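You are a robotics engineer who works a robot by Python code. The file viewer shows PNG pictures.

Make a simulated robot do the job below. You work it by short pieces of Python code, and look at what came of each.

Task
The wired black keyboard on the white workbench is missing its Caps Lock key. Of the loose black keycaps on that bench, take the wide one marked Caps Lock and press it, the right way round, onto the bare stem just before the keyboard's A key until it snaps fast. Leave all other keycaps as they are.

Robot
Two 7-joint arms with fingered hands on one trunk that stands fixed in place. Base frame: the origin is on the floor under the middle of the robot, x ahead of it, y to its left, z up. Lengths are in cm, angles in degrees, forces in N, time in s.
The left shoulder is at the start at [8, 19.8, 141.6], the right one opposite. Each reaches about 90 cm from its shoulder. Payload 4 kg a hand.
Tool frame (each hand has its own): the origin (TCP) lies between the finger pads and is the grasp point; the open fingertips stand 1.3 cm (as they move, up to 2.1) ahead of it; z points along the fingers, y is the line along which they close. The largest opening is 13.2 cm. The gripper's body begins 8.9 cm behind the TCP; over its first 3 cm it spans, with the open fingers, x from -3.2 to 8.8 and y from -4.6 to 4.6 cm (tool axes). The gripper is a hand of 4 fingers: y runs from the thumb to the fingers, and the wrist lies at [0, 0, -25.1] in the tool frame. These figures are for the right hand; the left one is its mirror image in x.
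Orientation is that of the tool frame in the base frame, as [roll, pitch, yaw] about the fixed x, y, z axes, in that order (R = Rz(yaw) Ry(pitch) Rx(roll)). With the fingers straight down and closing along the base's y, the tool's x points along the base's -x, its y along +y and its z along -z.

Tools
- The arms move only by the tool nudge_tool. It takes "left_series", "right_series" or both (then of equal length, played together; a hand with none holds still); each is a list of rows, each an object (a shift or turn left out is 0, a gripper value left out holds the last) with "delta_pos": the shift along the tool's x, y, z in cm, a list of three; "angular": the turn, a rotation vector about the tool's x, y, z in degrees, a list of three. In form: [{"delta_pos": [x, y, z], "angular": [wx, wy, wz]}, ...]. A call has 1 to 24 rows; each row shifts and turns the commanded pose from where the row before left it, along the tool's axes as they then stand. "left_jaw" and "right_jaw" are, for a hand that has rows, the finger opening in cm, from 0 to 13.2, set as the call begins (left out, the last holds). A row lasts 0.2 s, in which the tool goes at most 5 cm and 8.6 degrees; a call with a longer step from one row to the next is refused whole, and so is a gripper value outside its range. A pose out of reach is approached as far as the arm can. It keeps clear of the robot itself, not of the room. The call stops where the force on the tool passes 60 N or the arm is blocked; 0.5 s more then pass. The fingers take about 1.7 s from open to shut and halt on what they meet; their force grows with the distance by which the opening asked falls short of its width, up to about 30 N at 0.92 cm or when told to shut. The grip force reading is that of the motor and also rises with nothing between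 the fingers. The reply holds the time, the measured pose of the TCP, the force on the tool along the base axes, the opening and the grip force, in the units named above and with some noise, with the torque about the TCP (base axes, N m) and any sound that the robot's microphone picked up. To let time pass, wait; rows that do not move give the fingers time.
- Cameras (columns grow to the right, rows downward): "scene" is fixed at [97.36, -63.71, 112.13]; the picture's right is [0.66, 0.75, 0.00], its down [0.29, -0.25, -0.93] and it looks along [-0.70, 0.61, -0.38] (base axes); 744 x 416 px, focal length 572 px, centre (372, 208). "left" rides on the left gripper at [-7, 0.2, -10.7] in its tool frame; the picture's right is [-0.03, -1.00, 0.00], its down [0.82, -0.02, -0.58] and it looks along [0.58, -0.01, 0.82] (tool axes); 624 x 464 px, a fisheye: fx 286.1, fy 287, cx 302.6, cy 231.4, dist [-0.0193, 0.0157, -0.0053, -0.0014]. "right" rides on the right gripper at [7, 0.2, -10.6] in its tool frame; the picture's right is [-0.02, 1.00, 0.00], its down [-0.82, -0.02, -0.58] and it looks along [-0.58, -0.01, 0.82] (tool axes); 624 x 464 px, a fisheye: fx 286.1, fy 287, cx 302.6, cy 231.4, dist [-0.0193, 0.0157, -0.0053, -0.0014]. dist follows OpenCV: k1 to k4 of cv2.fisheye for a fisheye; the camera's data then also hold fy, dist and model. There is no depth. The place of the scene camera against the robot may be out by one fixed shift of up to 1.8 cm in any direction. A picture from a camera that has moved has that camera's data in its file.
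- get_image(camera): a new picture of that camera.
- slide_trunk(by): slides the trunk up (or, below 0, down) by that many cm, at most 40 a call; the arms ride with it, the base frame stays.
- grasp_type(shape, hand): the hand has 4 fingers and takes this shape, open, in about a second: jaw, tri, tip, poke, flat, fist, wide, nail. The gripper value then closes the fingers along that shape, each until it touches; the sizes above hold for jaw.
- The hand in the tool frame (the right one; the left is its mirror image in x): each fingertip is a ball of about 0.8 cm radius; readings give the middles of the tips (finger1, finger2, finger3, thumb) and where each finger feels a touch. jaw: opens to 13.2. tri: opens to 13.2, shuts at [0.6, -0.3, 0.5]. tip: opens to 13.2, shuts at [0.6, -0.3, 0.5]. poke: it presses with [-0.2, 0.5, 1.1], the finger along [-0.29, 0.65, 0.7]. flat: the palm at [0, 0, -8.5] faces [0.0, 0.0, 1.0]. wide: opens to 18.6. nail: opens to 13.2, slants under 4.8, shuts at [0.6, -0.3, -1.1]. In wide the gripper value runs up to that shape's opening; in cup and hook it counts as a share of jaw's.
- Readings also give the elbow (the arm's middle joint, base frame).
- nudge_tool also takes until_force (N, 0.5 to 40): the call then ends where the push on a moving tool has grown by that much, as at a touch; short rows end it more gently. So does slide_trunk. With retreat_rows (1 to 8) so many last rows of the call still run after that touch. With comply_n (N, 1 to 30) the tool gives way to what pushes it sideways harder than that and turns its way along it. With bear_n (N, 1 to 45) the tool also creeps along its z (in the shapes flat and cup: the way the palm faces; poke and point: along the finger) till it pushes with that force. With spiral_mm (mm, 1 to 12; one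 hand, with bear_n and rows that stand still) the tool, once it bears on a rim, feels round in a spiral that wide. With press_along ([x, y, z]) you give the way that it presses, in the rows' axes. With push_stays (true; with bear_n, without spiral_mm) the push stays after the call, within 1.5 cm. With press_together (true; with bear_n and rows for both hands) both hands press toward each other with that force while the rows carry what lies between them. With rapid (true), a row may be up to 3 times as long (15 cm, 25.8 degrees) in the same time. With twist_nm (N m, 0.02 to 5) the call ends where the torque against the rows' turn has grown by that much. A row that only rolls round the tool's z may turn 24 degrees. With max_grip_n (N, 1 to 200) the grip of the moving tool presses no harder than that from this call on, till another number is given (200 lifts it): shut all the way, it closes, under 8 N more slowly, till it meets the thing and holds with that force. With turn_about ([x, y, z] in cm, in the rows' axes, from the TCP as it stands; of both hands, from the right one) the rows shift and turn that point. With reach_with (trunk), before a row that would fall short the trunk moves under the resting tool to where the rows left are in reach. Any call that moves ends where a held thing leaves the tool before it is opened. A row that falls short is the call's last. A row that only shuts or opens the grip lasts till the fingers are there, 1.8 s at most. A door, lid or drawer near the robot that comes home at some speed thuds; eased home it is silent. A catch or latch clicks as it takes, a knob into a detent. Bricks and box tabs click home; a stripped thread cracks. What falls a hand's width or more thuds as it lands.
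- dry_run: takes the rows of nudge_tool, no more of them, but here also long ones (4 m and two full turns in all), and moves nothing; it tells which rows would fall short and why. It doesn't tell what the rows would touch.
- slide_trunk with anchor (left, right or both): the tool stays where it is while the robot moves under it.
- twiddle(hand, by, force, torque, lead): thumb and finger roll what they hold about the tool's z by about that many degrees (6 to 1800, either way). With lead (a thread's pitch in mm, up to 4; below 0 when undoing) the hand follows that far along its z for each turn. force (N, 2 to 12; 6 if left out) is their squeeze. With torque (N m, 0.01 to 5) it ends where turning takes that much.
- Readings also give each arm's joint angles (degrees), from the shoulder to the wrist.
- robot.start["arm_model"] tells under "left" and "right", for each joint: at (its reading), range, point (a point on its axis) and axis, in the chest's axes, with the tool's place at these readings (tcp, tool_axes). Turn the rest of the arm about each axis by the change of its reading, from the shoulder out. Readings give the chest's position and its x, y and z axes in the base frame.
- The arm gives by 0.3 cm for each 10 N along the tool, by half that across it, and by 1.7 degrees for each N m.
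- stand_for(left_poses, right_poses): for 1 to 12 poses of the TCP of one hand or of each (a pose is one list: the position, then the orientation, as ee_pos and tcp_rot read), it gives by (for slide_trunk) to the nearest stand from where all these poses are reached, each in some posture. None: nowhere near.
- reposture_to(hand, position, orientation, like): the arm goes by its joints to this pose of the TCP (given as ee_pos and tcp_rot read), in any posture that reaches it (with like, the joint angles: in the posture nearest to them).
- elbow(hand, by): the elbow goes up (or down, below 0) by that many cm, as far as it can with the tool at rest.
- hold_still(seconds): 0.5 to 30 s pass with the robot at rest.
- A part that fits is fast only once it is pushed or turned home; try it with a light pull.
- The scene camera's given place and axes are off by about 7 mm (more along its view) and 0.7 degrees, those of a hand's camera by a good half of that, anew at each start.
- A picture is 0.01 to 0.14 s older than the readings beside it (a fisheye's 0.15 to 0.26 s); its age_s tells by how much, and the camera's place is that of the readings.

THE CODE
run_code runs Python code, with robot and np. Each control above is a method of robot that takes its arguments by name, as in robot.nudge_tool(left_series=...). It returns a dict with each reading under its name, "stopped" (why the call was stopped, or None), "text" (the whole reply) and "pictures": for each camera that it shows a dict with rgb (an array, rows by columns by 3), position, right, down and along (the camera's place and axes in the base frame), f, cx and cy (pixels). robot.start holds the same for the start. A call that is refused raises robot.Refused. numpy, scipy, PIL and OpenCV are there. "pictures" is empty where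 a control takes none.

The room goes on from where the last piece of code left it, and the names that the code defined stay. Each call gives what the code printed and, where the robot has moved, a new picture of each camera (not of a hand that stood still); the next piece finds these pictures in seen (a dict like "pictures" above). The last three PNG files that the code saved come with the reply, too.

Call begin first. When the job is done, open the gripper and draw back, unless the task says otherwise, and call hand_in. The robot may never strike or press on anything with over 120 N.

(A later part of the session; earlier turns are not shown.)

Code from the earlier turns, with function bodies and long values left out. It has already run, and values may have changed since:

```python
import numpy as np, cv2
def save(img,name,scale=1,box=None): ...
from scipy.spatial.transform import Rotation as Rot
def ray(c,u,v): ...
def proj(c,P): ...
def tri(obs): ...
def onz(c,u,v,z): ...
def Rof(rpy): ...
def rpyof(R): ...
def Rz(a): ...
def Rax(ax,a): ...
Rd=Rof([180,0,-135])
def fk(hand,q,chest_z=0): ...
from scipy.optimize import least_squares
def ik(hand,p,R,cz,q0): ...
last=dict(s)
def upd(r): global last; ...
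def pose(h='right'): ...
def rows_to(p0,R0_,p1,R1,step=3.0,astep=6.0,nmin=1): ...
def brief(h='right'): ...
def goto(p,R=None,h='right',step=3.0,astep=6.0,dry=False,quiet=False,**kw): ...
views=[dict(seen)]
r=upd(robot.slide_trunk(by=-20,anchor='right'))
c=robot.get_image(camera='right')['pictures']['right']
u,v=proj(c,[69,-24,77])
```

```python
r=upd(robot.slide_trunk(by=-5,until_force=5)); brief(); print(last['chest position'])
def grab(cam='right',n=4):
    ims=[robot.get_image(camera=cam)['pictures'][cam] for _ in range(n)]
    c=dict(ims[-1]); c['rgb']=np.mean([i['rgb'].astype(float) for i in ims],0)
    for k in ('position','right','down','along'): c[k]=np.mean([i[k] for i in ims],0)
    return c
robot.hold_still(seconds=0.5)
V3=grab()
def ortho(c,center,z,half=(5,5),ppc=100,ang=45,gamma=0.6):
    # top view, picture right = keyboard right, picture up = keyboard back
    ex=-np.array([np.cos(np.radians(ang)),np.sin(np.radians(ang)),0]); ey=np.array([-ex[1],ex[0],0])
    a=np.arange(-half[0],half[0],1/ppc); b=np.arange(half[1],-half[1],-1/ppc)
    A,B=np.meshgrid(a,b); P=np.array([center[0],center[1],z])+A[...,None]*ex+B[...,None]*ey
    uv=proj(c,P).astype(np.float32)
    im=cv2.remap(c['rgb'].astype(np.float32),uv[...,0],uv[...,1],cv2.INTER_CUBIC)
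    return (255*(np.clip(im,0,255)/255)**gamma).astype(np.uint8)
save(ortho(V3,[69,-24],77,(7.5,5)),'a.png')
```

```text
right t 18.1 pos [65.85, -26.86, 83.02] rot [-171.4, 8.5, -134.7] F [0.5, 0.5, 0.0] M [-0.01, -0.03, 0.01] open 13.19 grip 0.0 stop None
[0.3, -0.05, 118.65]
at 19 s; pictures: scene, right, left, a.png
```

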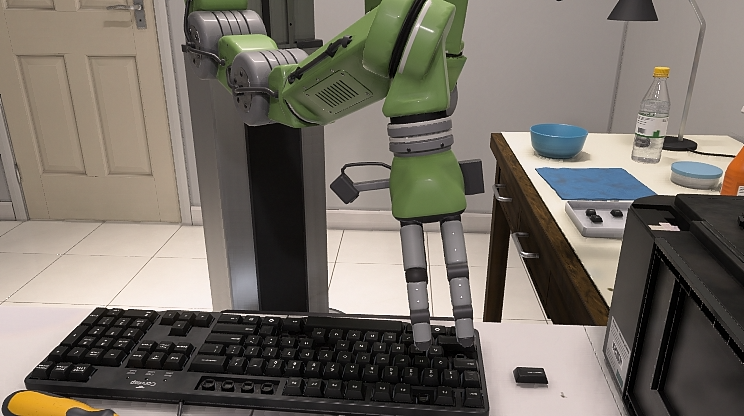

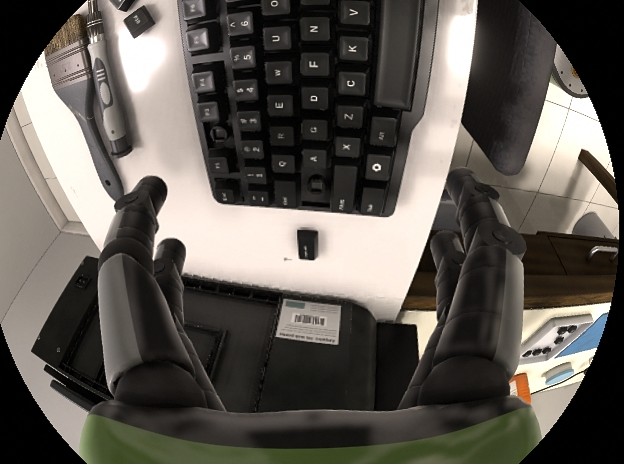

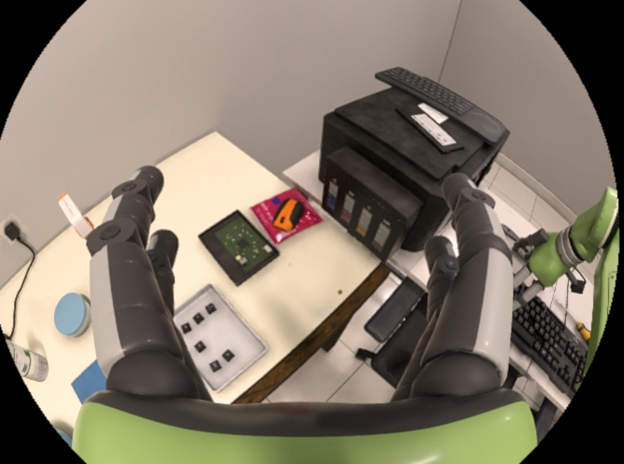

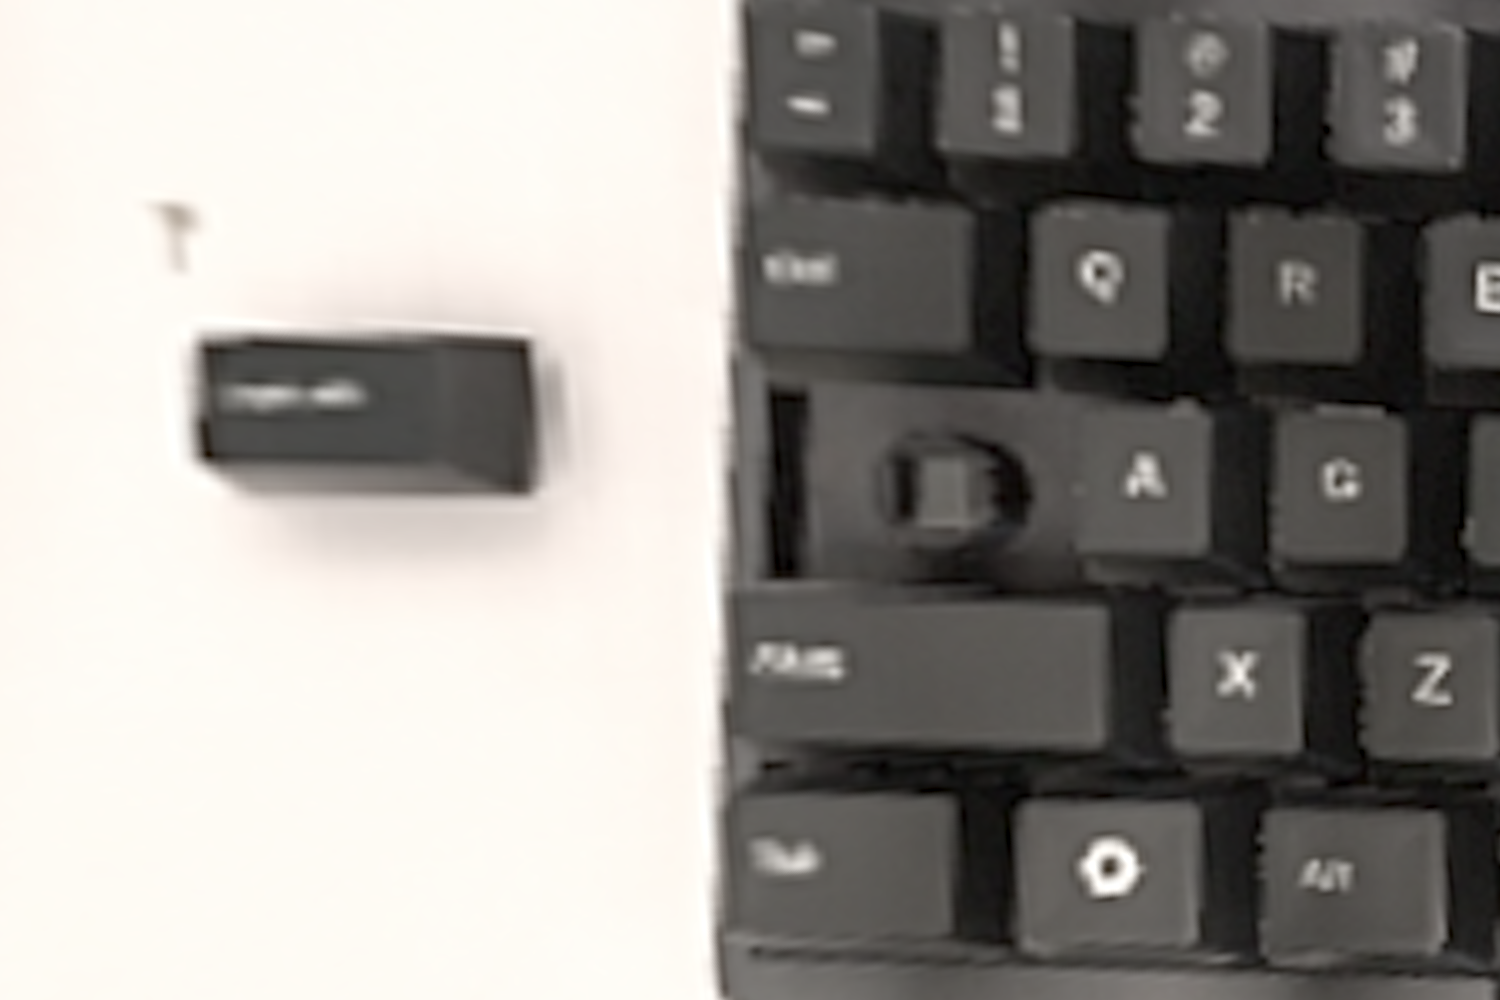

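```python
cal=[]
def snap(n=3):
    r=upd(robot.hold_still(seconds=0.5))
    c=grab('right',n); c['tcp']=pose(); c['q']=last['right_joint angles']; cal.append(c); return c
V3['tcp']=pose(); cal.append(V3)
def Rt(yaw,ty=0,tk=0):
    # yaw: direction of the keyboard's left; ty: lean about base y (fingers forward); tk: lean about the closing line
    R=Rof([180,0,yaw-180])
    return Rax([0,1,0],-ty)@R@Rax([0,1,0],tk)
for p,R in [([70,-23,84],Rt(45,10)),([71,-28,83.5],Rt(45,10)),([64,-22,83],Rt(45,4)),([66,-25,83],Rt(20,4)),([67,-25,83],Rt(70,4))]:
    q,e=ik('right',np.array(p,float),R,last['chest position'][2],last['right_joint angles']); print(q.round(0),round(e,2))
    goto(p,R,until_force=5); c=snap()
    print(last['chest position'])
im=np.vstack([np.hstack([c['rgb'] for c in cal[:3]]),np.hstack([c['rgb'] for c in cal[3:6]])])
save(im,'a.png')
```

```text
[  3.  39.  30.  39. 139. 121.   1.] 0.0
right t 21.5 pos [70.09, -22.89, 84.26] rot [-172.9, 7.1, -134.2] F [0.1, -0.3, 0.1] M [-0.01, 0.03, 0.01] open 13.19 grip 0.1 stop None
[0.32, -0.04, 118.65]
[  8.  45.  25.  35. 143. 116.  -1.] 0.0
right t 24.6 pos [71.03, -28.05, 83.33] rot [-172.9, 7.0, -134.8] F [0.5, 0.8, 0.4] M [-0.03, 0.02, -0.02] open 13.19 grip 0.0 stop None
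[0.33, -0.06, 118.65]
[  2.  26.  44.  40. 130. 134.  -7.] 0.0
right t 29.3 pos [63.75, -22.05, 83.06] rot [-176.9, 3.0, -134.7] F [0.3, 0.8, 0.6] M [-0.01, 0.03, -0.03] open 13.19 grip 0.1 stop None
[0.3, -0.03, 118.65]
[  5.  35.  33.  41. 132. 132.  17.] 0.0
right t 31.8 pos [66.14, -25.21, 82.93] rot [-178.8, 3.2, -159.9] F [0.1, 0.4, -0.9] M [0.0, -0.03, 0.0] open 13.19 grip 0.0 stop None
[0.31, -0.05, 118.65]
[  5.  37.  35.  33. 136. 127. -30.] 0.0
right t 34.7 pos [66.87, -24.94, 82.93] rot [-176.1, 1.5, -110.0] F [0.8, 0.5, -0.5] M [0.0, 0.01, -0.02] open 13.19 grip 0.1 stop None
[0.31, -0.05, 118.65]
at 35 s; pictures: scene, right, a.png
```

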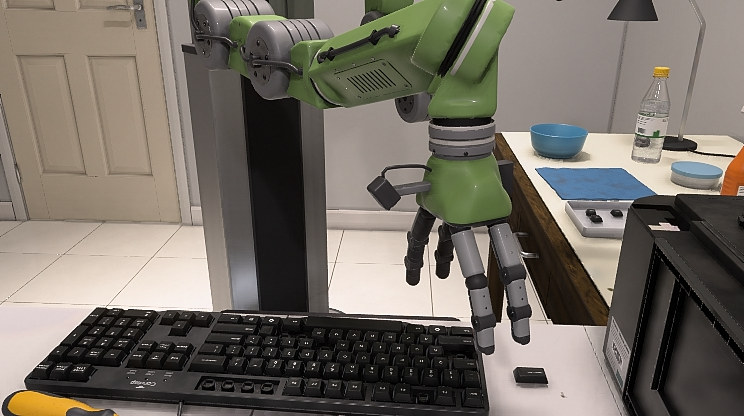

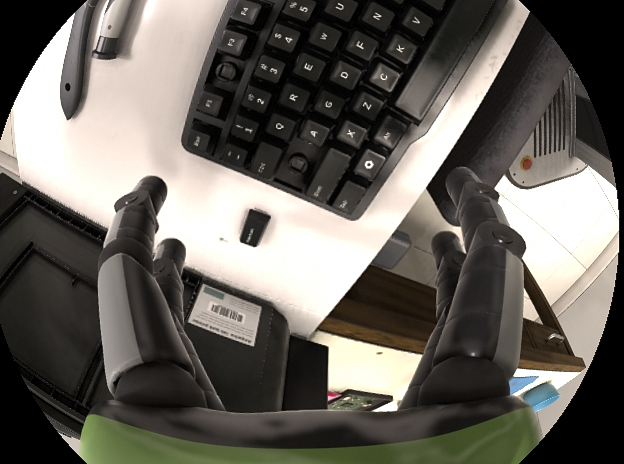

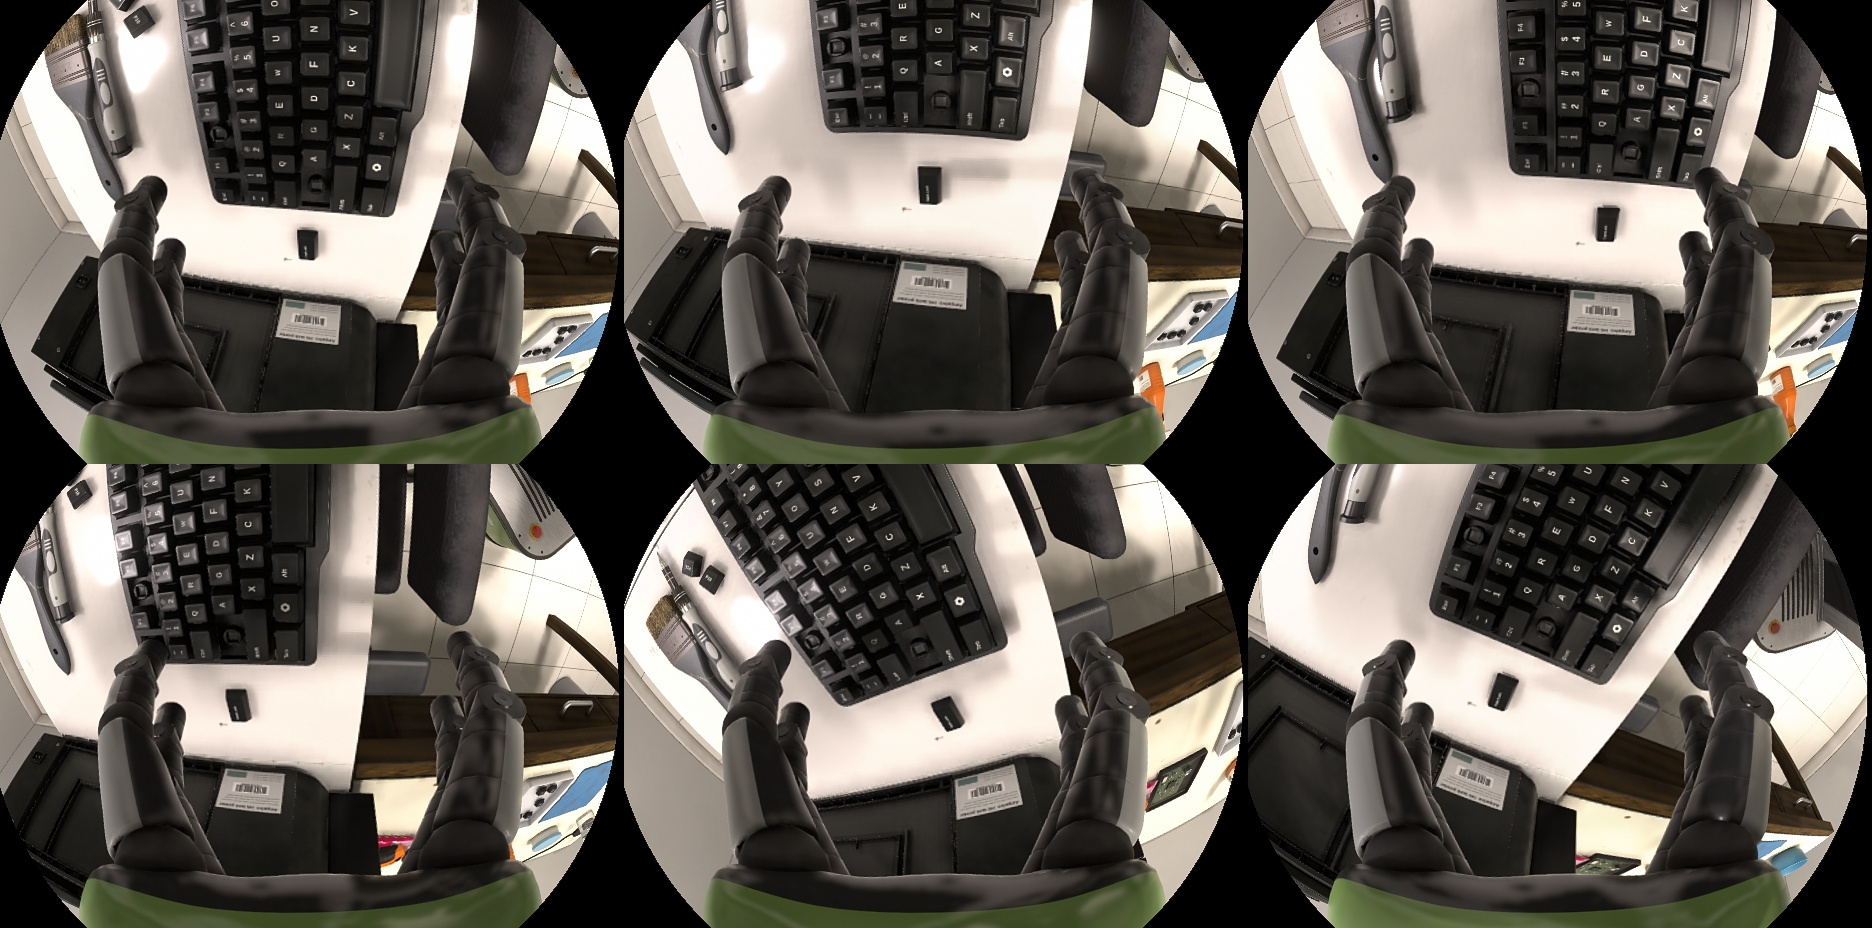

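```python
for p,R in [([66,-26,86],Rt(45,28)),([66,-26,86],Rax([1,0,0],20)@Rt(45,8)),([66,-27,86],Rax([1,0,0],-15)@Rt(45,8))]:
    q,e=ik('right',np.array(p,float),R,last['chest position'][2],last['right_joint angles']); print(q.round(0),round(e,2))
    goto(p,R,until_force=5); c=snap()
ims=[ortho(c,[66.5,-26.5],77.5,(10,7),30,ang=43) for c in cal]
save(np.vstack([np.hstack(ims[i:i+3]) for i in (0,3,6)]),'a.png')
```

```text
[  8.  11.  41.  69. 145. 116.   0.] 0.0
right t 37.0 pos [66.07, -25.99, 86.18] rot [-158.9, 19.6, -131.2] F [0.6, 0.0, 0.1] M [-0.01, 0.02, 0.0] open 13.19 grip 0.0 stop None
[ 15.  35.  34.  41. 152. 135. -12.] 0.0
right t 39.1 pos [66.08, -26.0, 85.83] rot [170.7, 19.4, -138.3] F [0.7, 0.8, -0.4] M [-0.03, 0.02, 0.02] open 13.19 grip 0.0 stop None
[  1.  28.  43.  41. 118. 130.  -8.] 0.0
right t 41.2 pos [66.28, -26.68, 86.17] rot [-163.9, -4.5, -134.5] F [0.5, 0.1, 0.6] M [0.0, -0.02, -0.03] open 13.19 grip 0.0 stop None
at 42 s; pictures: scene, right, a.png
```

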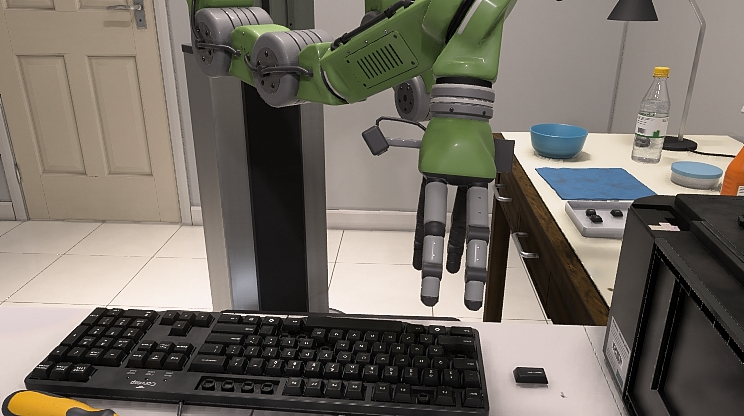

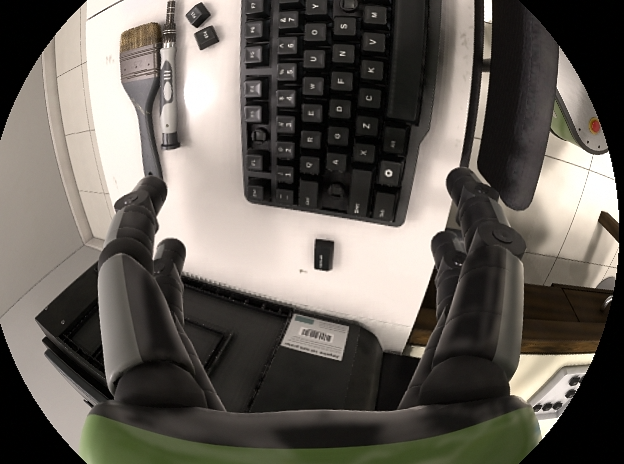

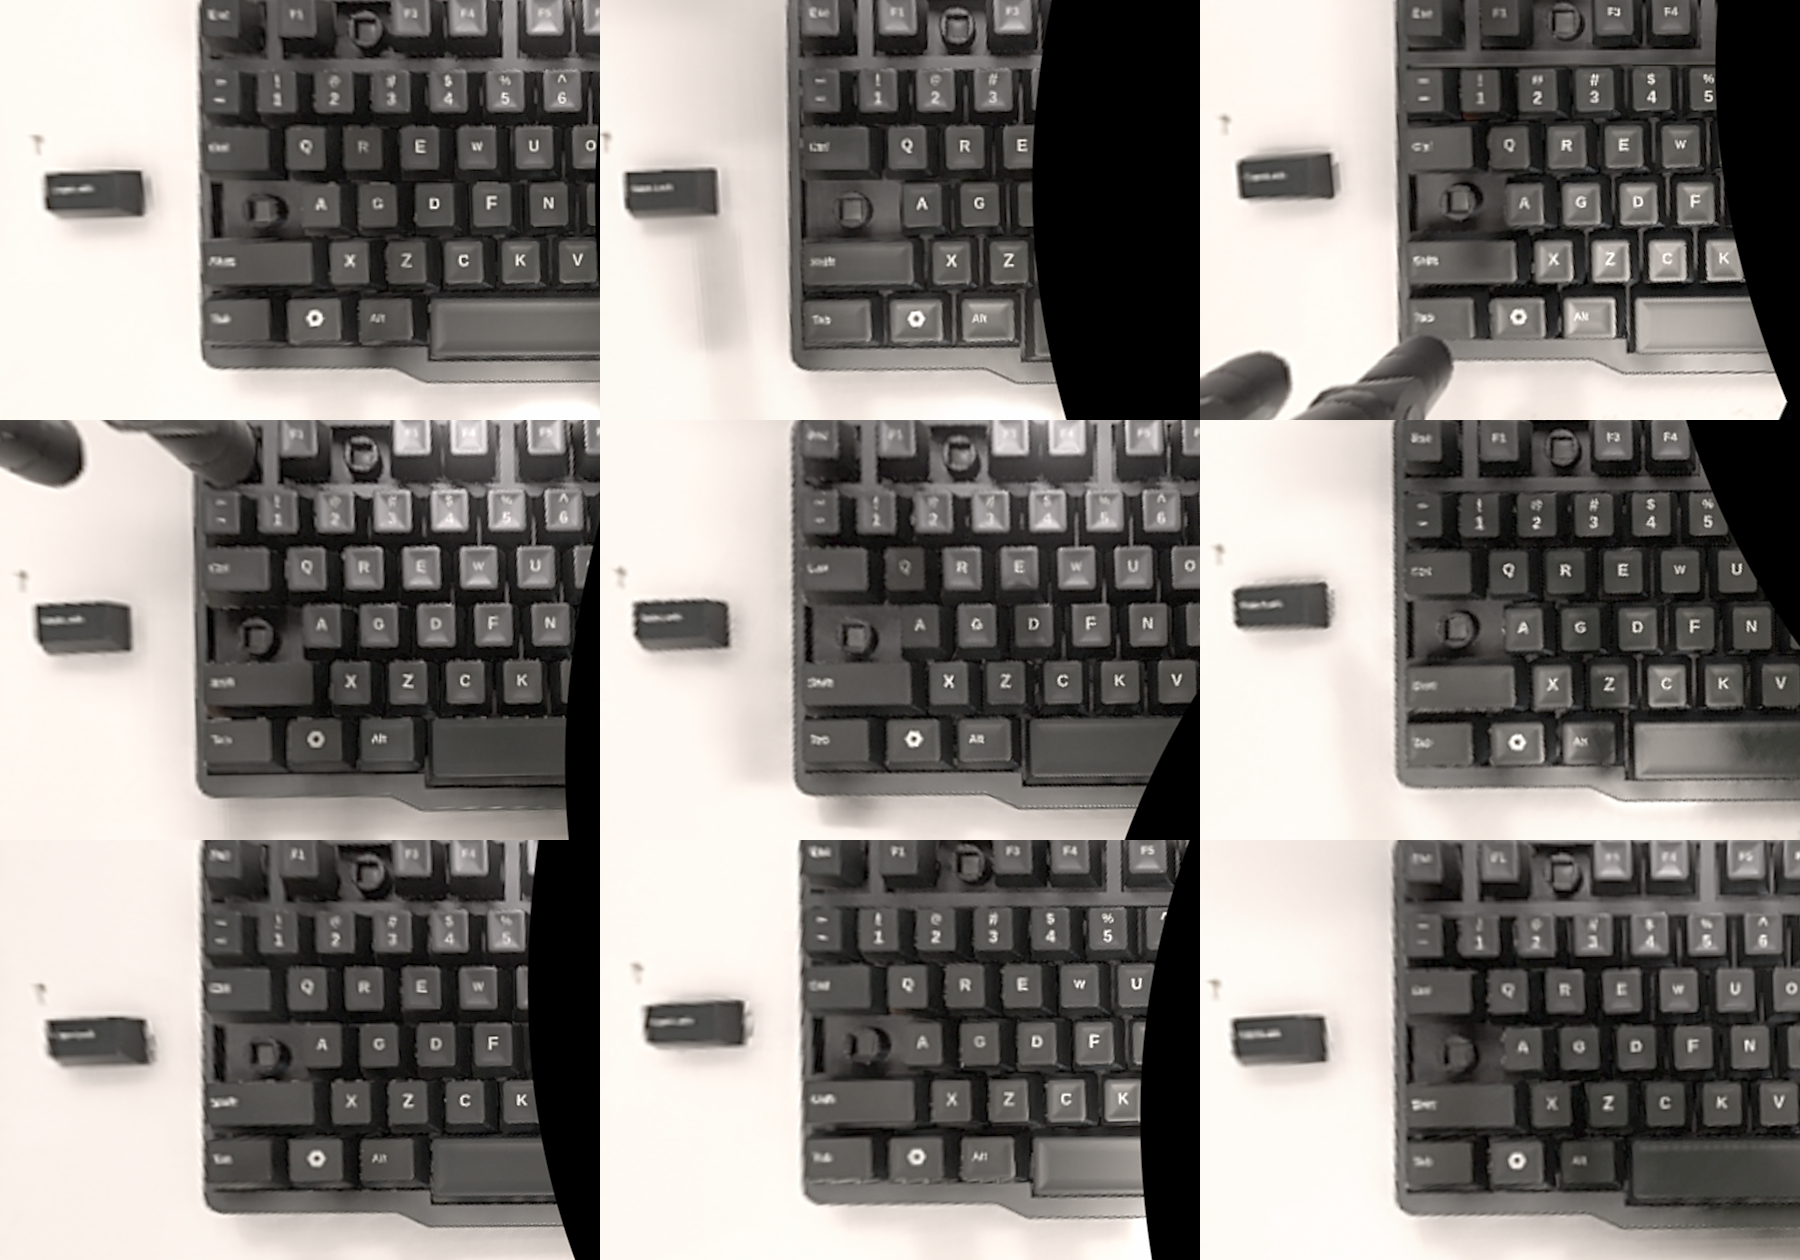

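```python
C0=np.array([66.5,-26.5]); 
def axes(ang):
    ex=-np.array([np.cos(np.radians(ang)),np.sin(np.radians(ang)),0]); return ex,np.array([-ex[1],ex[0],0])
EX,EY=axes(43)
feat={'Q':(306,147),'R':(363,147),'E':(420,147),'W':(477,147),'U':(533,147),'A':(321,204),'G':(378,204),'D':(434,204),'F':(491,204),'N':(548,204),
'X':(350,261),'Z':(406,261),'C':(463,261),'K':(520,261),'logo':(315,318),'1':(278,99),'2':(334,99),'3':(391,99),'4':(448,99),'5':(505,99),'Alt':(378,318),'F1':(297,15),'F3':(412,14),'Tab':(221,319),'Shift':(223,261),'Ctrl':(219,147)}
P0={k:np.array([*C0,77.5])+(u/30-10)*EX+(7-v/30)*EY for k,(u,v) in feat.items()}
P0['speck']=onz(cal[0],287.5,259.5,75.0); P0['caplabel']=onz(cal[0],304,248,76.0)
def patch(c,P,h,ppc=50):
    a=np.arange(-h,h+1)/ppc; A,B=np.meshgrid(a,-a); Q=P+A[...,None]*EX+B[...,None]*EY
    uv=proj(c,Q).astype(np.float32)
    ok=(uv[...,0].min()>2)&(uv[...,1].min()>2)&(uv[...,0].max()<c['rgb'].shape[1]-3)&(uv[...,1].max()<c['rgb'].shape[0]-3)
    g=c['rgb'].astype(np.float32).mean(2)
    return cv2.GaussianBlur(cv2.remap(g,uv[...,0],uv[...,1],cv2.INTER_CUBIC),(0,0),1.5),ok
def match(c,P,T,srch=14,ppc=50):
    h=T.shape[0]//2; I,ok=patch(c,P,h+srch)
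    if not ok: return None
    m=cv2.matchTemplate(I,T,cv2.TM_CCOEFF_NORMED); j,i=np.unravel_index(m.argmax(),m.shape)
    if min(i,j)==0 or max(i,j)==2*srch: return None
    di=(m[j,i-1]-m[j,i+1])/(2*(m[j,i-1]-2*m[j,i]+m[j,i+1])); dj=(m[j-1,i]-m[j+1,i])/(2*(m[j-1,i]-2*m[j,i]+m[j+1,i]))
    Q=P+(i+di-srch)/ppc*EX-(j+dj-srch)/ppc*EY
    return proj(c,Q),float(m.max())
TPL={}
for k,P in P0.items():
    T,ok=patch(cal[0],P,30 if k in('Tab','Shift','Ctrl','speck') else 20)
    if ok: TPL[k]=T
obs=[]
for i,c in enumerate(cal):
    for k,T in TPL.items():
        if k=='caplabel': continue
        m=match(c,P0[k],T,srch=22 if k=='speck' else 14)
        if m and m[1]>0.8: obs.append((i,k,m[0]))
keys=[k for k in TPL if sum(o[1]==k for o in obs)>=4]; obs=[o for o in obs if o[1] in keys]
print(len(obs),keys)
# nominal mount from data
def camR(c): return np.array([c['right'],c['down'],c['along']]).T
MR=[];MT=[]
for c in cal[1:]:
    p,R=c['tcp']; MR.append(R.T@camR(c)); MT.append(R.T@(c['position']-p))
MR0=Rot.from_matrix(np.array(MR)).mean().as_matrix(); MT0=np.mean(MT,0); print(MR0,MT0,np.std(MT,0))
def corr(c,m,d=np.zeros(6)):
    Rc=camR(c); U,_,Vt=np.linalg.svd(Rc); Rc=U@Vt
    Rtool=Rc@MR0.T; p=np.array(c['position'])-Rtool@MT0
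    p=p+d[:3]; Rtool=Rot.from_rotvec(np.radians(d[3:])).as_matrix()@Rtool
    Rn=Rtool@Rot.from_rotvec(np.radians(m[3:6])).as_matrix()@MR0
    o=dict(c); o['position']=p+Rtool@(MT0+m[:3]); o['right'],o['down'],o['along']=Rn.T; o['tcp']=(p,Rtool)
    return o
n=len(cal)
def unpack(x): return x[:6],x[6:6+6*n].reshape(n,6),dict(zip(keys,x[6+6*n:].reshape(-1,3)))
def res(x):
    m,d,P=unpack(x); cs=[corr(c,m,d[i]) for i,c in enumerate(cal)]
    r=[(proj(cs[i],P[k])-uv)/0.3 for i,k,uv in obs]
    return np.r_[np.concatenate(r),m[:3]/0.3,m[3:]/0.4,(d[:,:3]/0.04).ravel(),(d[:,3:]/0.1).ravel()]
x0=np.r_[np.zeros(6+6*n),np.array([P0[k] for k in keys]).ravel()]
sol=least_squares(res,x0,loss='soft_l1')
M,D,PK=unpack(sol.x)
np.set_printoptions(precision=3,suppress=True)
cov=np.linalg.inv(sol.jac.T@sol.jac)
print('mount',M,np.sqrt(np.diag(cov))[:6]); print(D); print('rms px',np.sqrt(np.mean(sol.fun[:2*len(obs)]**2))*0.3)
for k in keys: print(k,PK[k],np.array([(PK[k]-[*C0,0])@EX,(PK[k]-[*C0,0])@EY]))
```

```text
207 ['Q', 'R', 'E', 'W', 'U', 'A', 'G', 'D', 'F', 'N', 'X', 'Z', 'C', 'K', 'logo', '1', '2', '3', '4', '5', 'Alt', 'F1', 'F3', 'Tab', 'Shift', 'Ctrl', 'speck']
[[-0.03 -0.82 -0.58]
 [ 1.   -0.02 -0.01]
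 [-0.   -0.58  0.82]] [  6.98   0.09 -10.53] [0.08 0.08 0.08]
mount [ 0.11  -0.134  0.094 -0.145 -0.005  0.317] [0.096 0.088 0.116 0.169 0.197 0.226]
[[-0.067 -0.01   0.017  0.013  0.026  0.071]
 [ 0.005  0.014 -0.093  0.024  0.015 -0.047]
 [-0.013  0.077 -0.005  0.018  0.004 -0.059]
 [ 0.027  0.018 -0.015  0.031  0.001 -0.032]
 [ 0.017 -0.042  0.014 -0.027 -0.016  0.036]
 [ 0.033 -0.055 -0.012 -0.044 -0.027  0.02 ]
 [-0.041 -0.007  0.011  0.011  0.032 -0.039]
 [-0.01   0.056  0.006  0.031 -0.006  0.028]
 [ 0.019 -0.023  0.025 -0.035 -0.04   0.027]]
rms px 0.07987071737881568
Q [ 67.746 -28.349  77.413] [0.35  2.202]
R [ 66.358 -29.634  77.4  ] [2.241 2.196]
E [ 64.961 -30.939  77.416] [4.152 2.197]
W [ 63.571 -32.23   77.41 ] [6.05  2.193]
U [ 62.193 -33.492  77.418] [7.919 2.176]
A [ 66.102 -27.294  77.417] [0.833 0.309]
G [ 64.705 -28.576  77.4  ] [2.729 0.294]
D [ 63.328 -29.858  77.415] [4.61  0.292]
F [ 61.928 -31.146  77.411] [6.512 0.28 ]
N [ 60.538 -32.438  77.406] [8.41  0.277]
X [ 64.099 -26.547  77.406] [ 1.788 -1.603]
Z [ 62.722 -27.817  77.417] [ 3.662 -1.613]
C [ 61.33  -29.117  77.413] [ 5.566 -1.612]
K [ 59.929 -30.408  77.419] [ 7.471 -1.623]
logo [ 63.66  -24.357  77.417] [ 0.616 -3.504]
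1 [ 69.528 -28.885  77.406] [-0.588  3.81 ]
2 [ 68.143 -30.157  77.415] [1.293 3.795]
3 [ 66.759 -31.449  77.405] [3.186 3.796]
4 [ 65.359 -32.743  77.408] [5.092 3.788]
5 [ 63.954 -34.036  77.43 ] [7.001 3.775]
Alt [ 62.113 -25.79   77.411] [ 2.724 -3.512]
F1 [ 70.967 -31.374  77.382] [0.057 6.611]
F3 [ 68.16  -34.003  77.411] [3.903 6.619]
Tab [ 65.936 -22.219  77.442] [-2.507 -3.516]
Shift [ 67.215 -23.656  77.421] [-2.463 -1.592]
Ctrl [ 69.884 -26.372  77.396] [-2.562  2.214]
speck [ 77.011 -20.682  74.953] [-11.655   2.913]
at 42 s; pictures: none, as the robot has not moved
```

```python
CC=[corr(c,M,D[i]) for i,c in enumerate(cal)]
ANG=42.8; EX,EY=axes(ANG)
A_=PK['A']; print(A_)
stem0=A_-1.375*1.9*EX; print(stem0)
def crop(c,P,h=22,sc=12,gamma=0.55,lo=0,hi=255):
    u,v=proj(c,P); u=int(round(u)); v=int(round(v))
    a=np.arange(0,2*h*sc)/sc-h
    U,V=np.meshgrid(u+a,v+a)
    im=cv2.remap(c['rgb'].astype(np.float32),U.astype(np.float32),V.astype(np.float32),cv2.INTER_CUBIC)
    return (255*np.clip((im-lo)/(hi-lo),0,1)**gamma).astype(np.uint8),(u-h,v-h,sc)
ims=[crop(c,stem0-[0,0,0.7],25,10,0.7,0,130)[0] for c in CC]
save(np.vstack([np.hstack(ims[i:i+3]) for i in (0,3,6)]),'a.png')
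ims=[crop(c,[72.8,-21.3,75.5],25,10,0.5)[0] for c in CC]
save(np.vstack([np.hstack(ims[i:i+3]) for i in (0,3,6)]),'b.png')
```

```text
[ 66.102 -27.294  77.417]
[ 68.018 -25.519  77.417]
at 42 s; pictures: a.png, b.png
```

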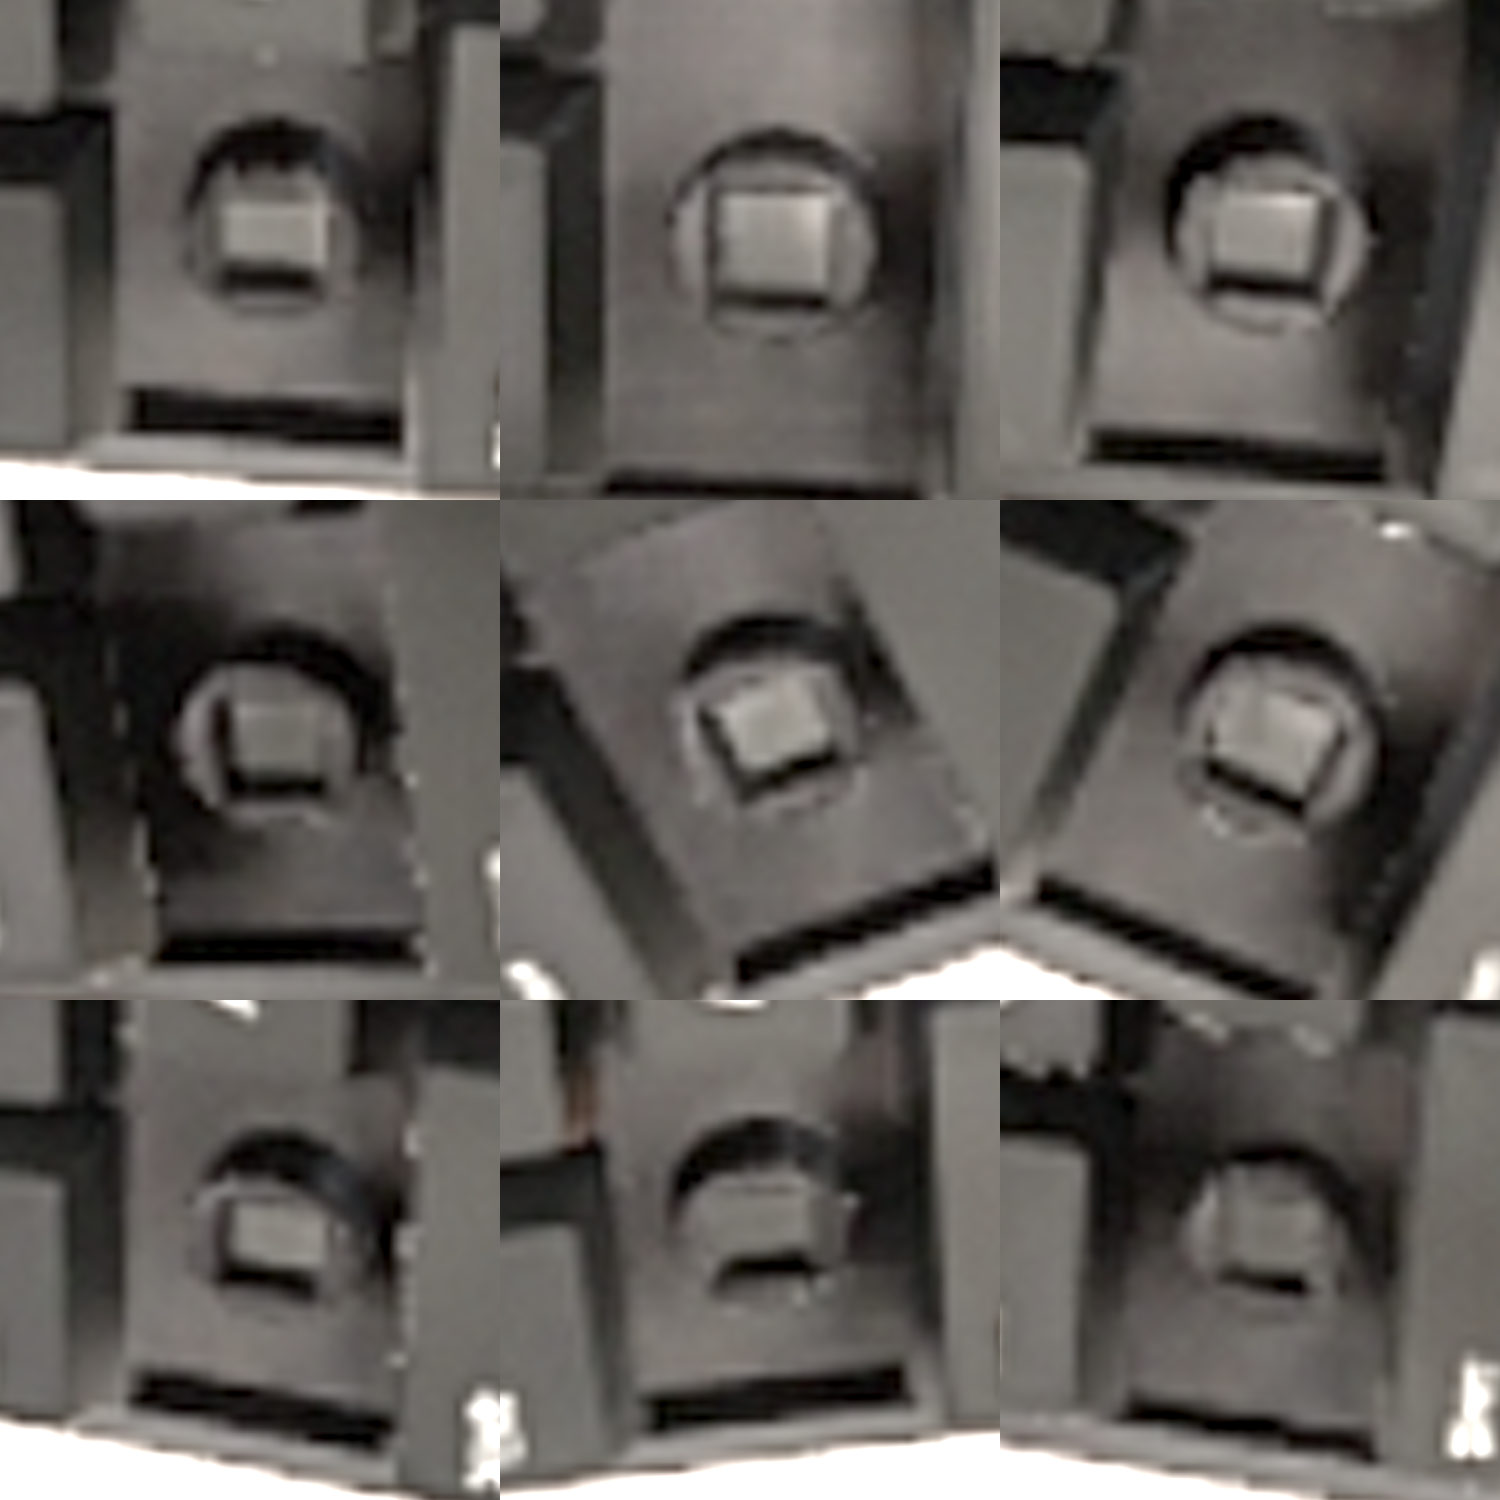

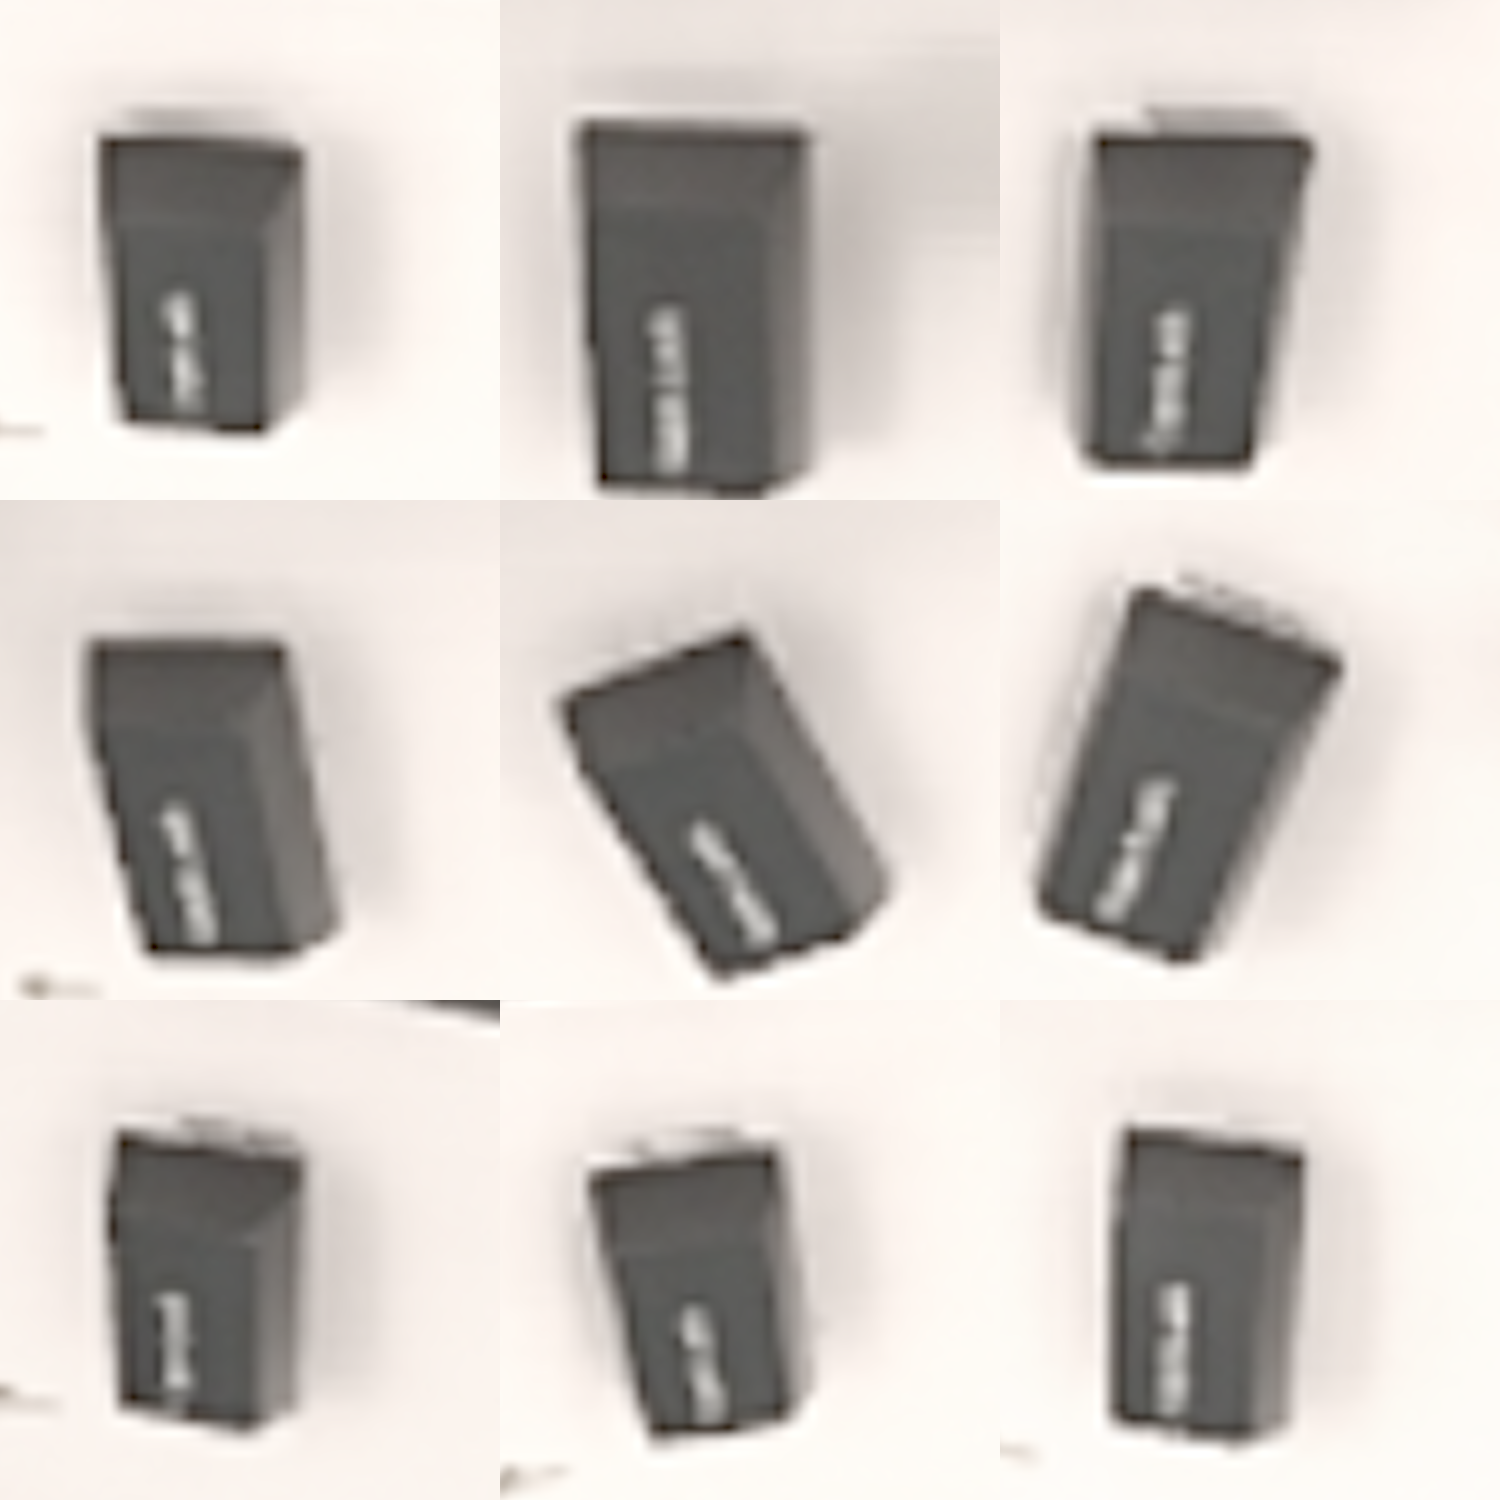

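```python
from scipy.spatial import ConvexHull
from scipy.ndimage import map_coordinates
def capverts(cx,cy,z0,yaw,L,W,l,w,H,oy=0,R=None):
    ex,ey=axes(yaw); B=np.array([ex,ey,[0,0,1]]).T
    if R is not None: B=R
    V=[[sx*L/2,sy*W/2,0] for sx,sy in((-1,-1),(1,-1),(1,1),(-1,1))]+[[sx*l/2,sy*w/2+oy,H] for sx,sy in((-1,-1),(1,-1),(1,1),(-1,1))]
    return np.array(V)@B.T+[cx,cy,z0]
from skimage import measure
```

```text
Traceback (most recent call last):
  File "code15", line 9, in <module>
    from skimage import measure
ModuleNotFoundError: No module named 'skimage'
at 42 s; pictures: none, as the robot has not moved
```

```python
def outline(c,P,h=30,sc=8,thr=115):
    u,v=proj(c,P); u=int(round(u)); v=int(round(v)); a=np.arange(0,2*h*sc)/sc-h
    U,V=np.meshgrid(u+a,v+a)
    g=cv2.remap(c['rgb'].astype(np.float32).mean(2),U.astype(np.float32),V.astype(np.float32),cv2.INTER_LINEAR)
    cs,_=cv2.findContours((g<thr).astype(np.uint8),cv2.RETR_EXTERNAL,cv2.CHAIN_APPROX_NONE)
    k=[x for x in cs if cv2.pointPolygonTest(x,(h*sc,h*sc),False)>0][0]
    return k[::8,0,:]/sc+[u-h,v-h]
def hulld(uv,pts):
    H=ConvexHull(uv); return (pts@H.equations[:,:2].T+H.equations[:,2]).max(1)
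OL=[outline(c,[72.9,-21.2,75.6],thr=130) for c in CC]
def rc(x): return np.concatenate([hulld(proj(c,capverts(*x)),o) for c,o in zip(CC,OL)])
sol2=least_squares(rc,[72.9,-21.2,75,45,3.2,1.8,2.8,1.3,0.9,0],loss='soft_l1',f_scale=0.3)
print(sol2.x,np.sqrt(np.mean(sol2.fun**2))); CAP=sol2.x
ims=[ortho(c,CAP[:2],CAP[2]+CAP[8],(2.2,1.4),150,ang=CAP[3],gamma=1).astype(float) for c in CC]
m=np.mean(ims,0); save(255*(m/255)**0.6,'a.png',2)
rows=[]
for z in (76.2,76.4,76.5,76.6,76.7,76.8,76.9,77.0):
    m=np.mean([ortho(c,stem0[:2],z,(2,1.25),100,ang=ANG,gamma=1).astype(float) for c in CC],0)
    m=(255*np.clip(m/90,0,1)).astype(np.uint8); cv2.putText(m,str(z),(5,20),0,0.7,(255,255,0),2); cv2.drawMarker(m,(200,125),(255,0,0),0,10); rows.append(m)
save(np.vstack([np.hstack(rows[:4]),np.hstack(rows[4:])]),'b.png')
```

```text
[ 73.533 -21.221  75.16   44.911   3.095   1.78    2.775   1.332   0.789
   0.086] 0.4417166298095949
at 42 s; pictures: a.png, b.png
```

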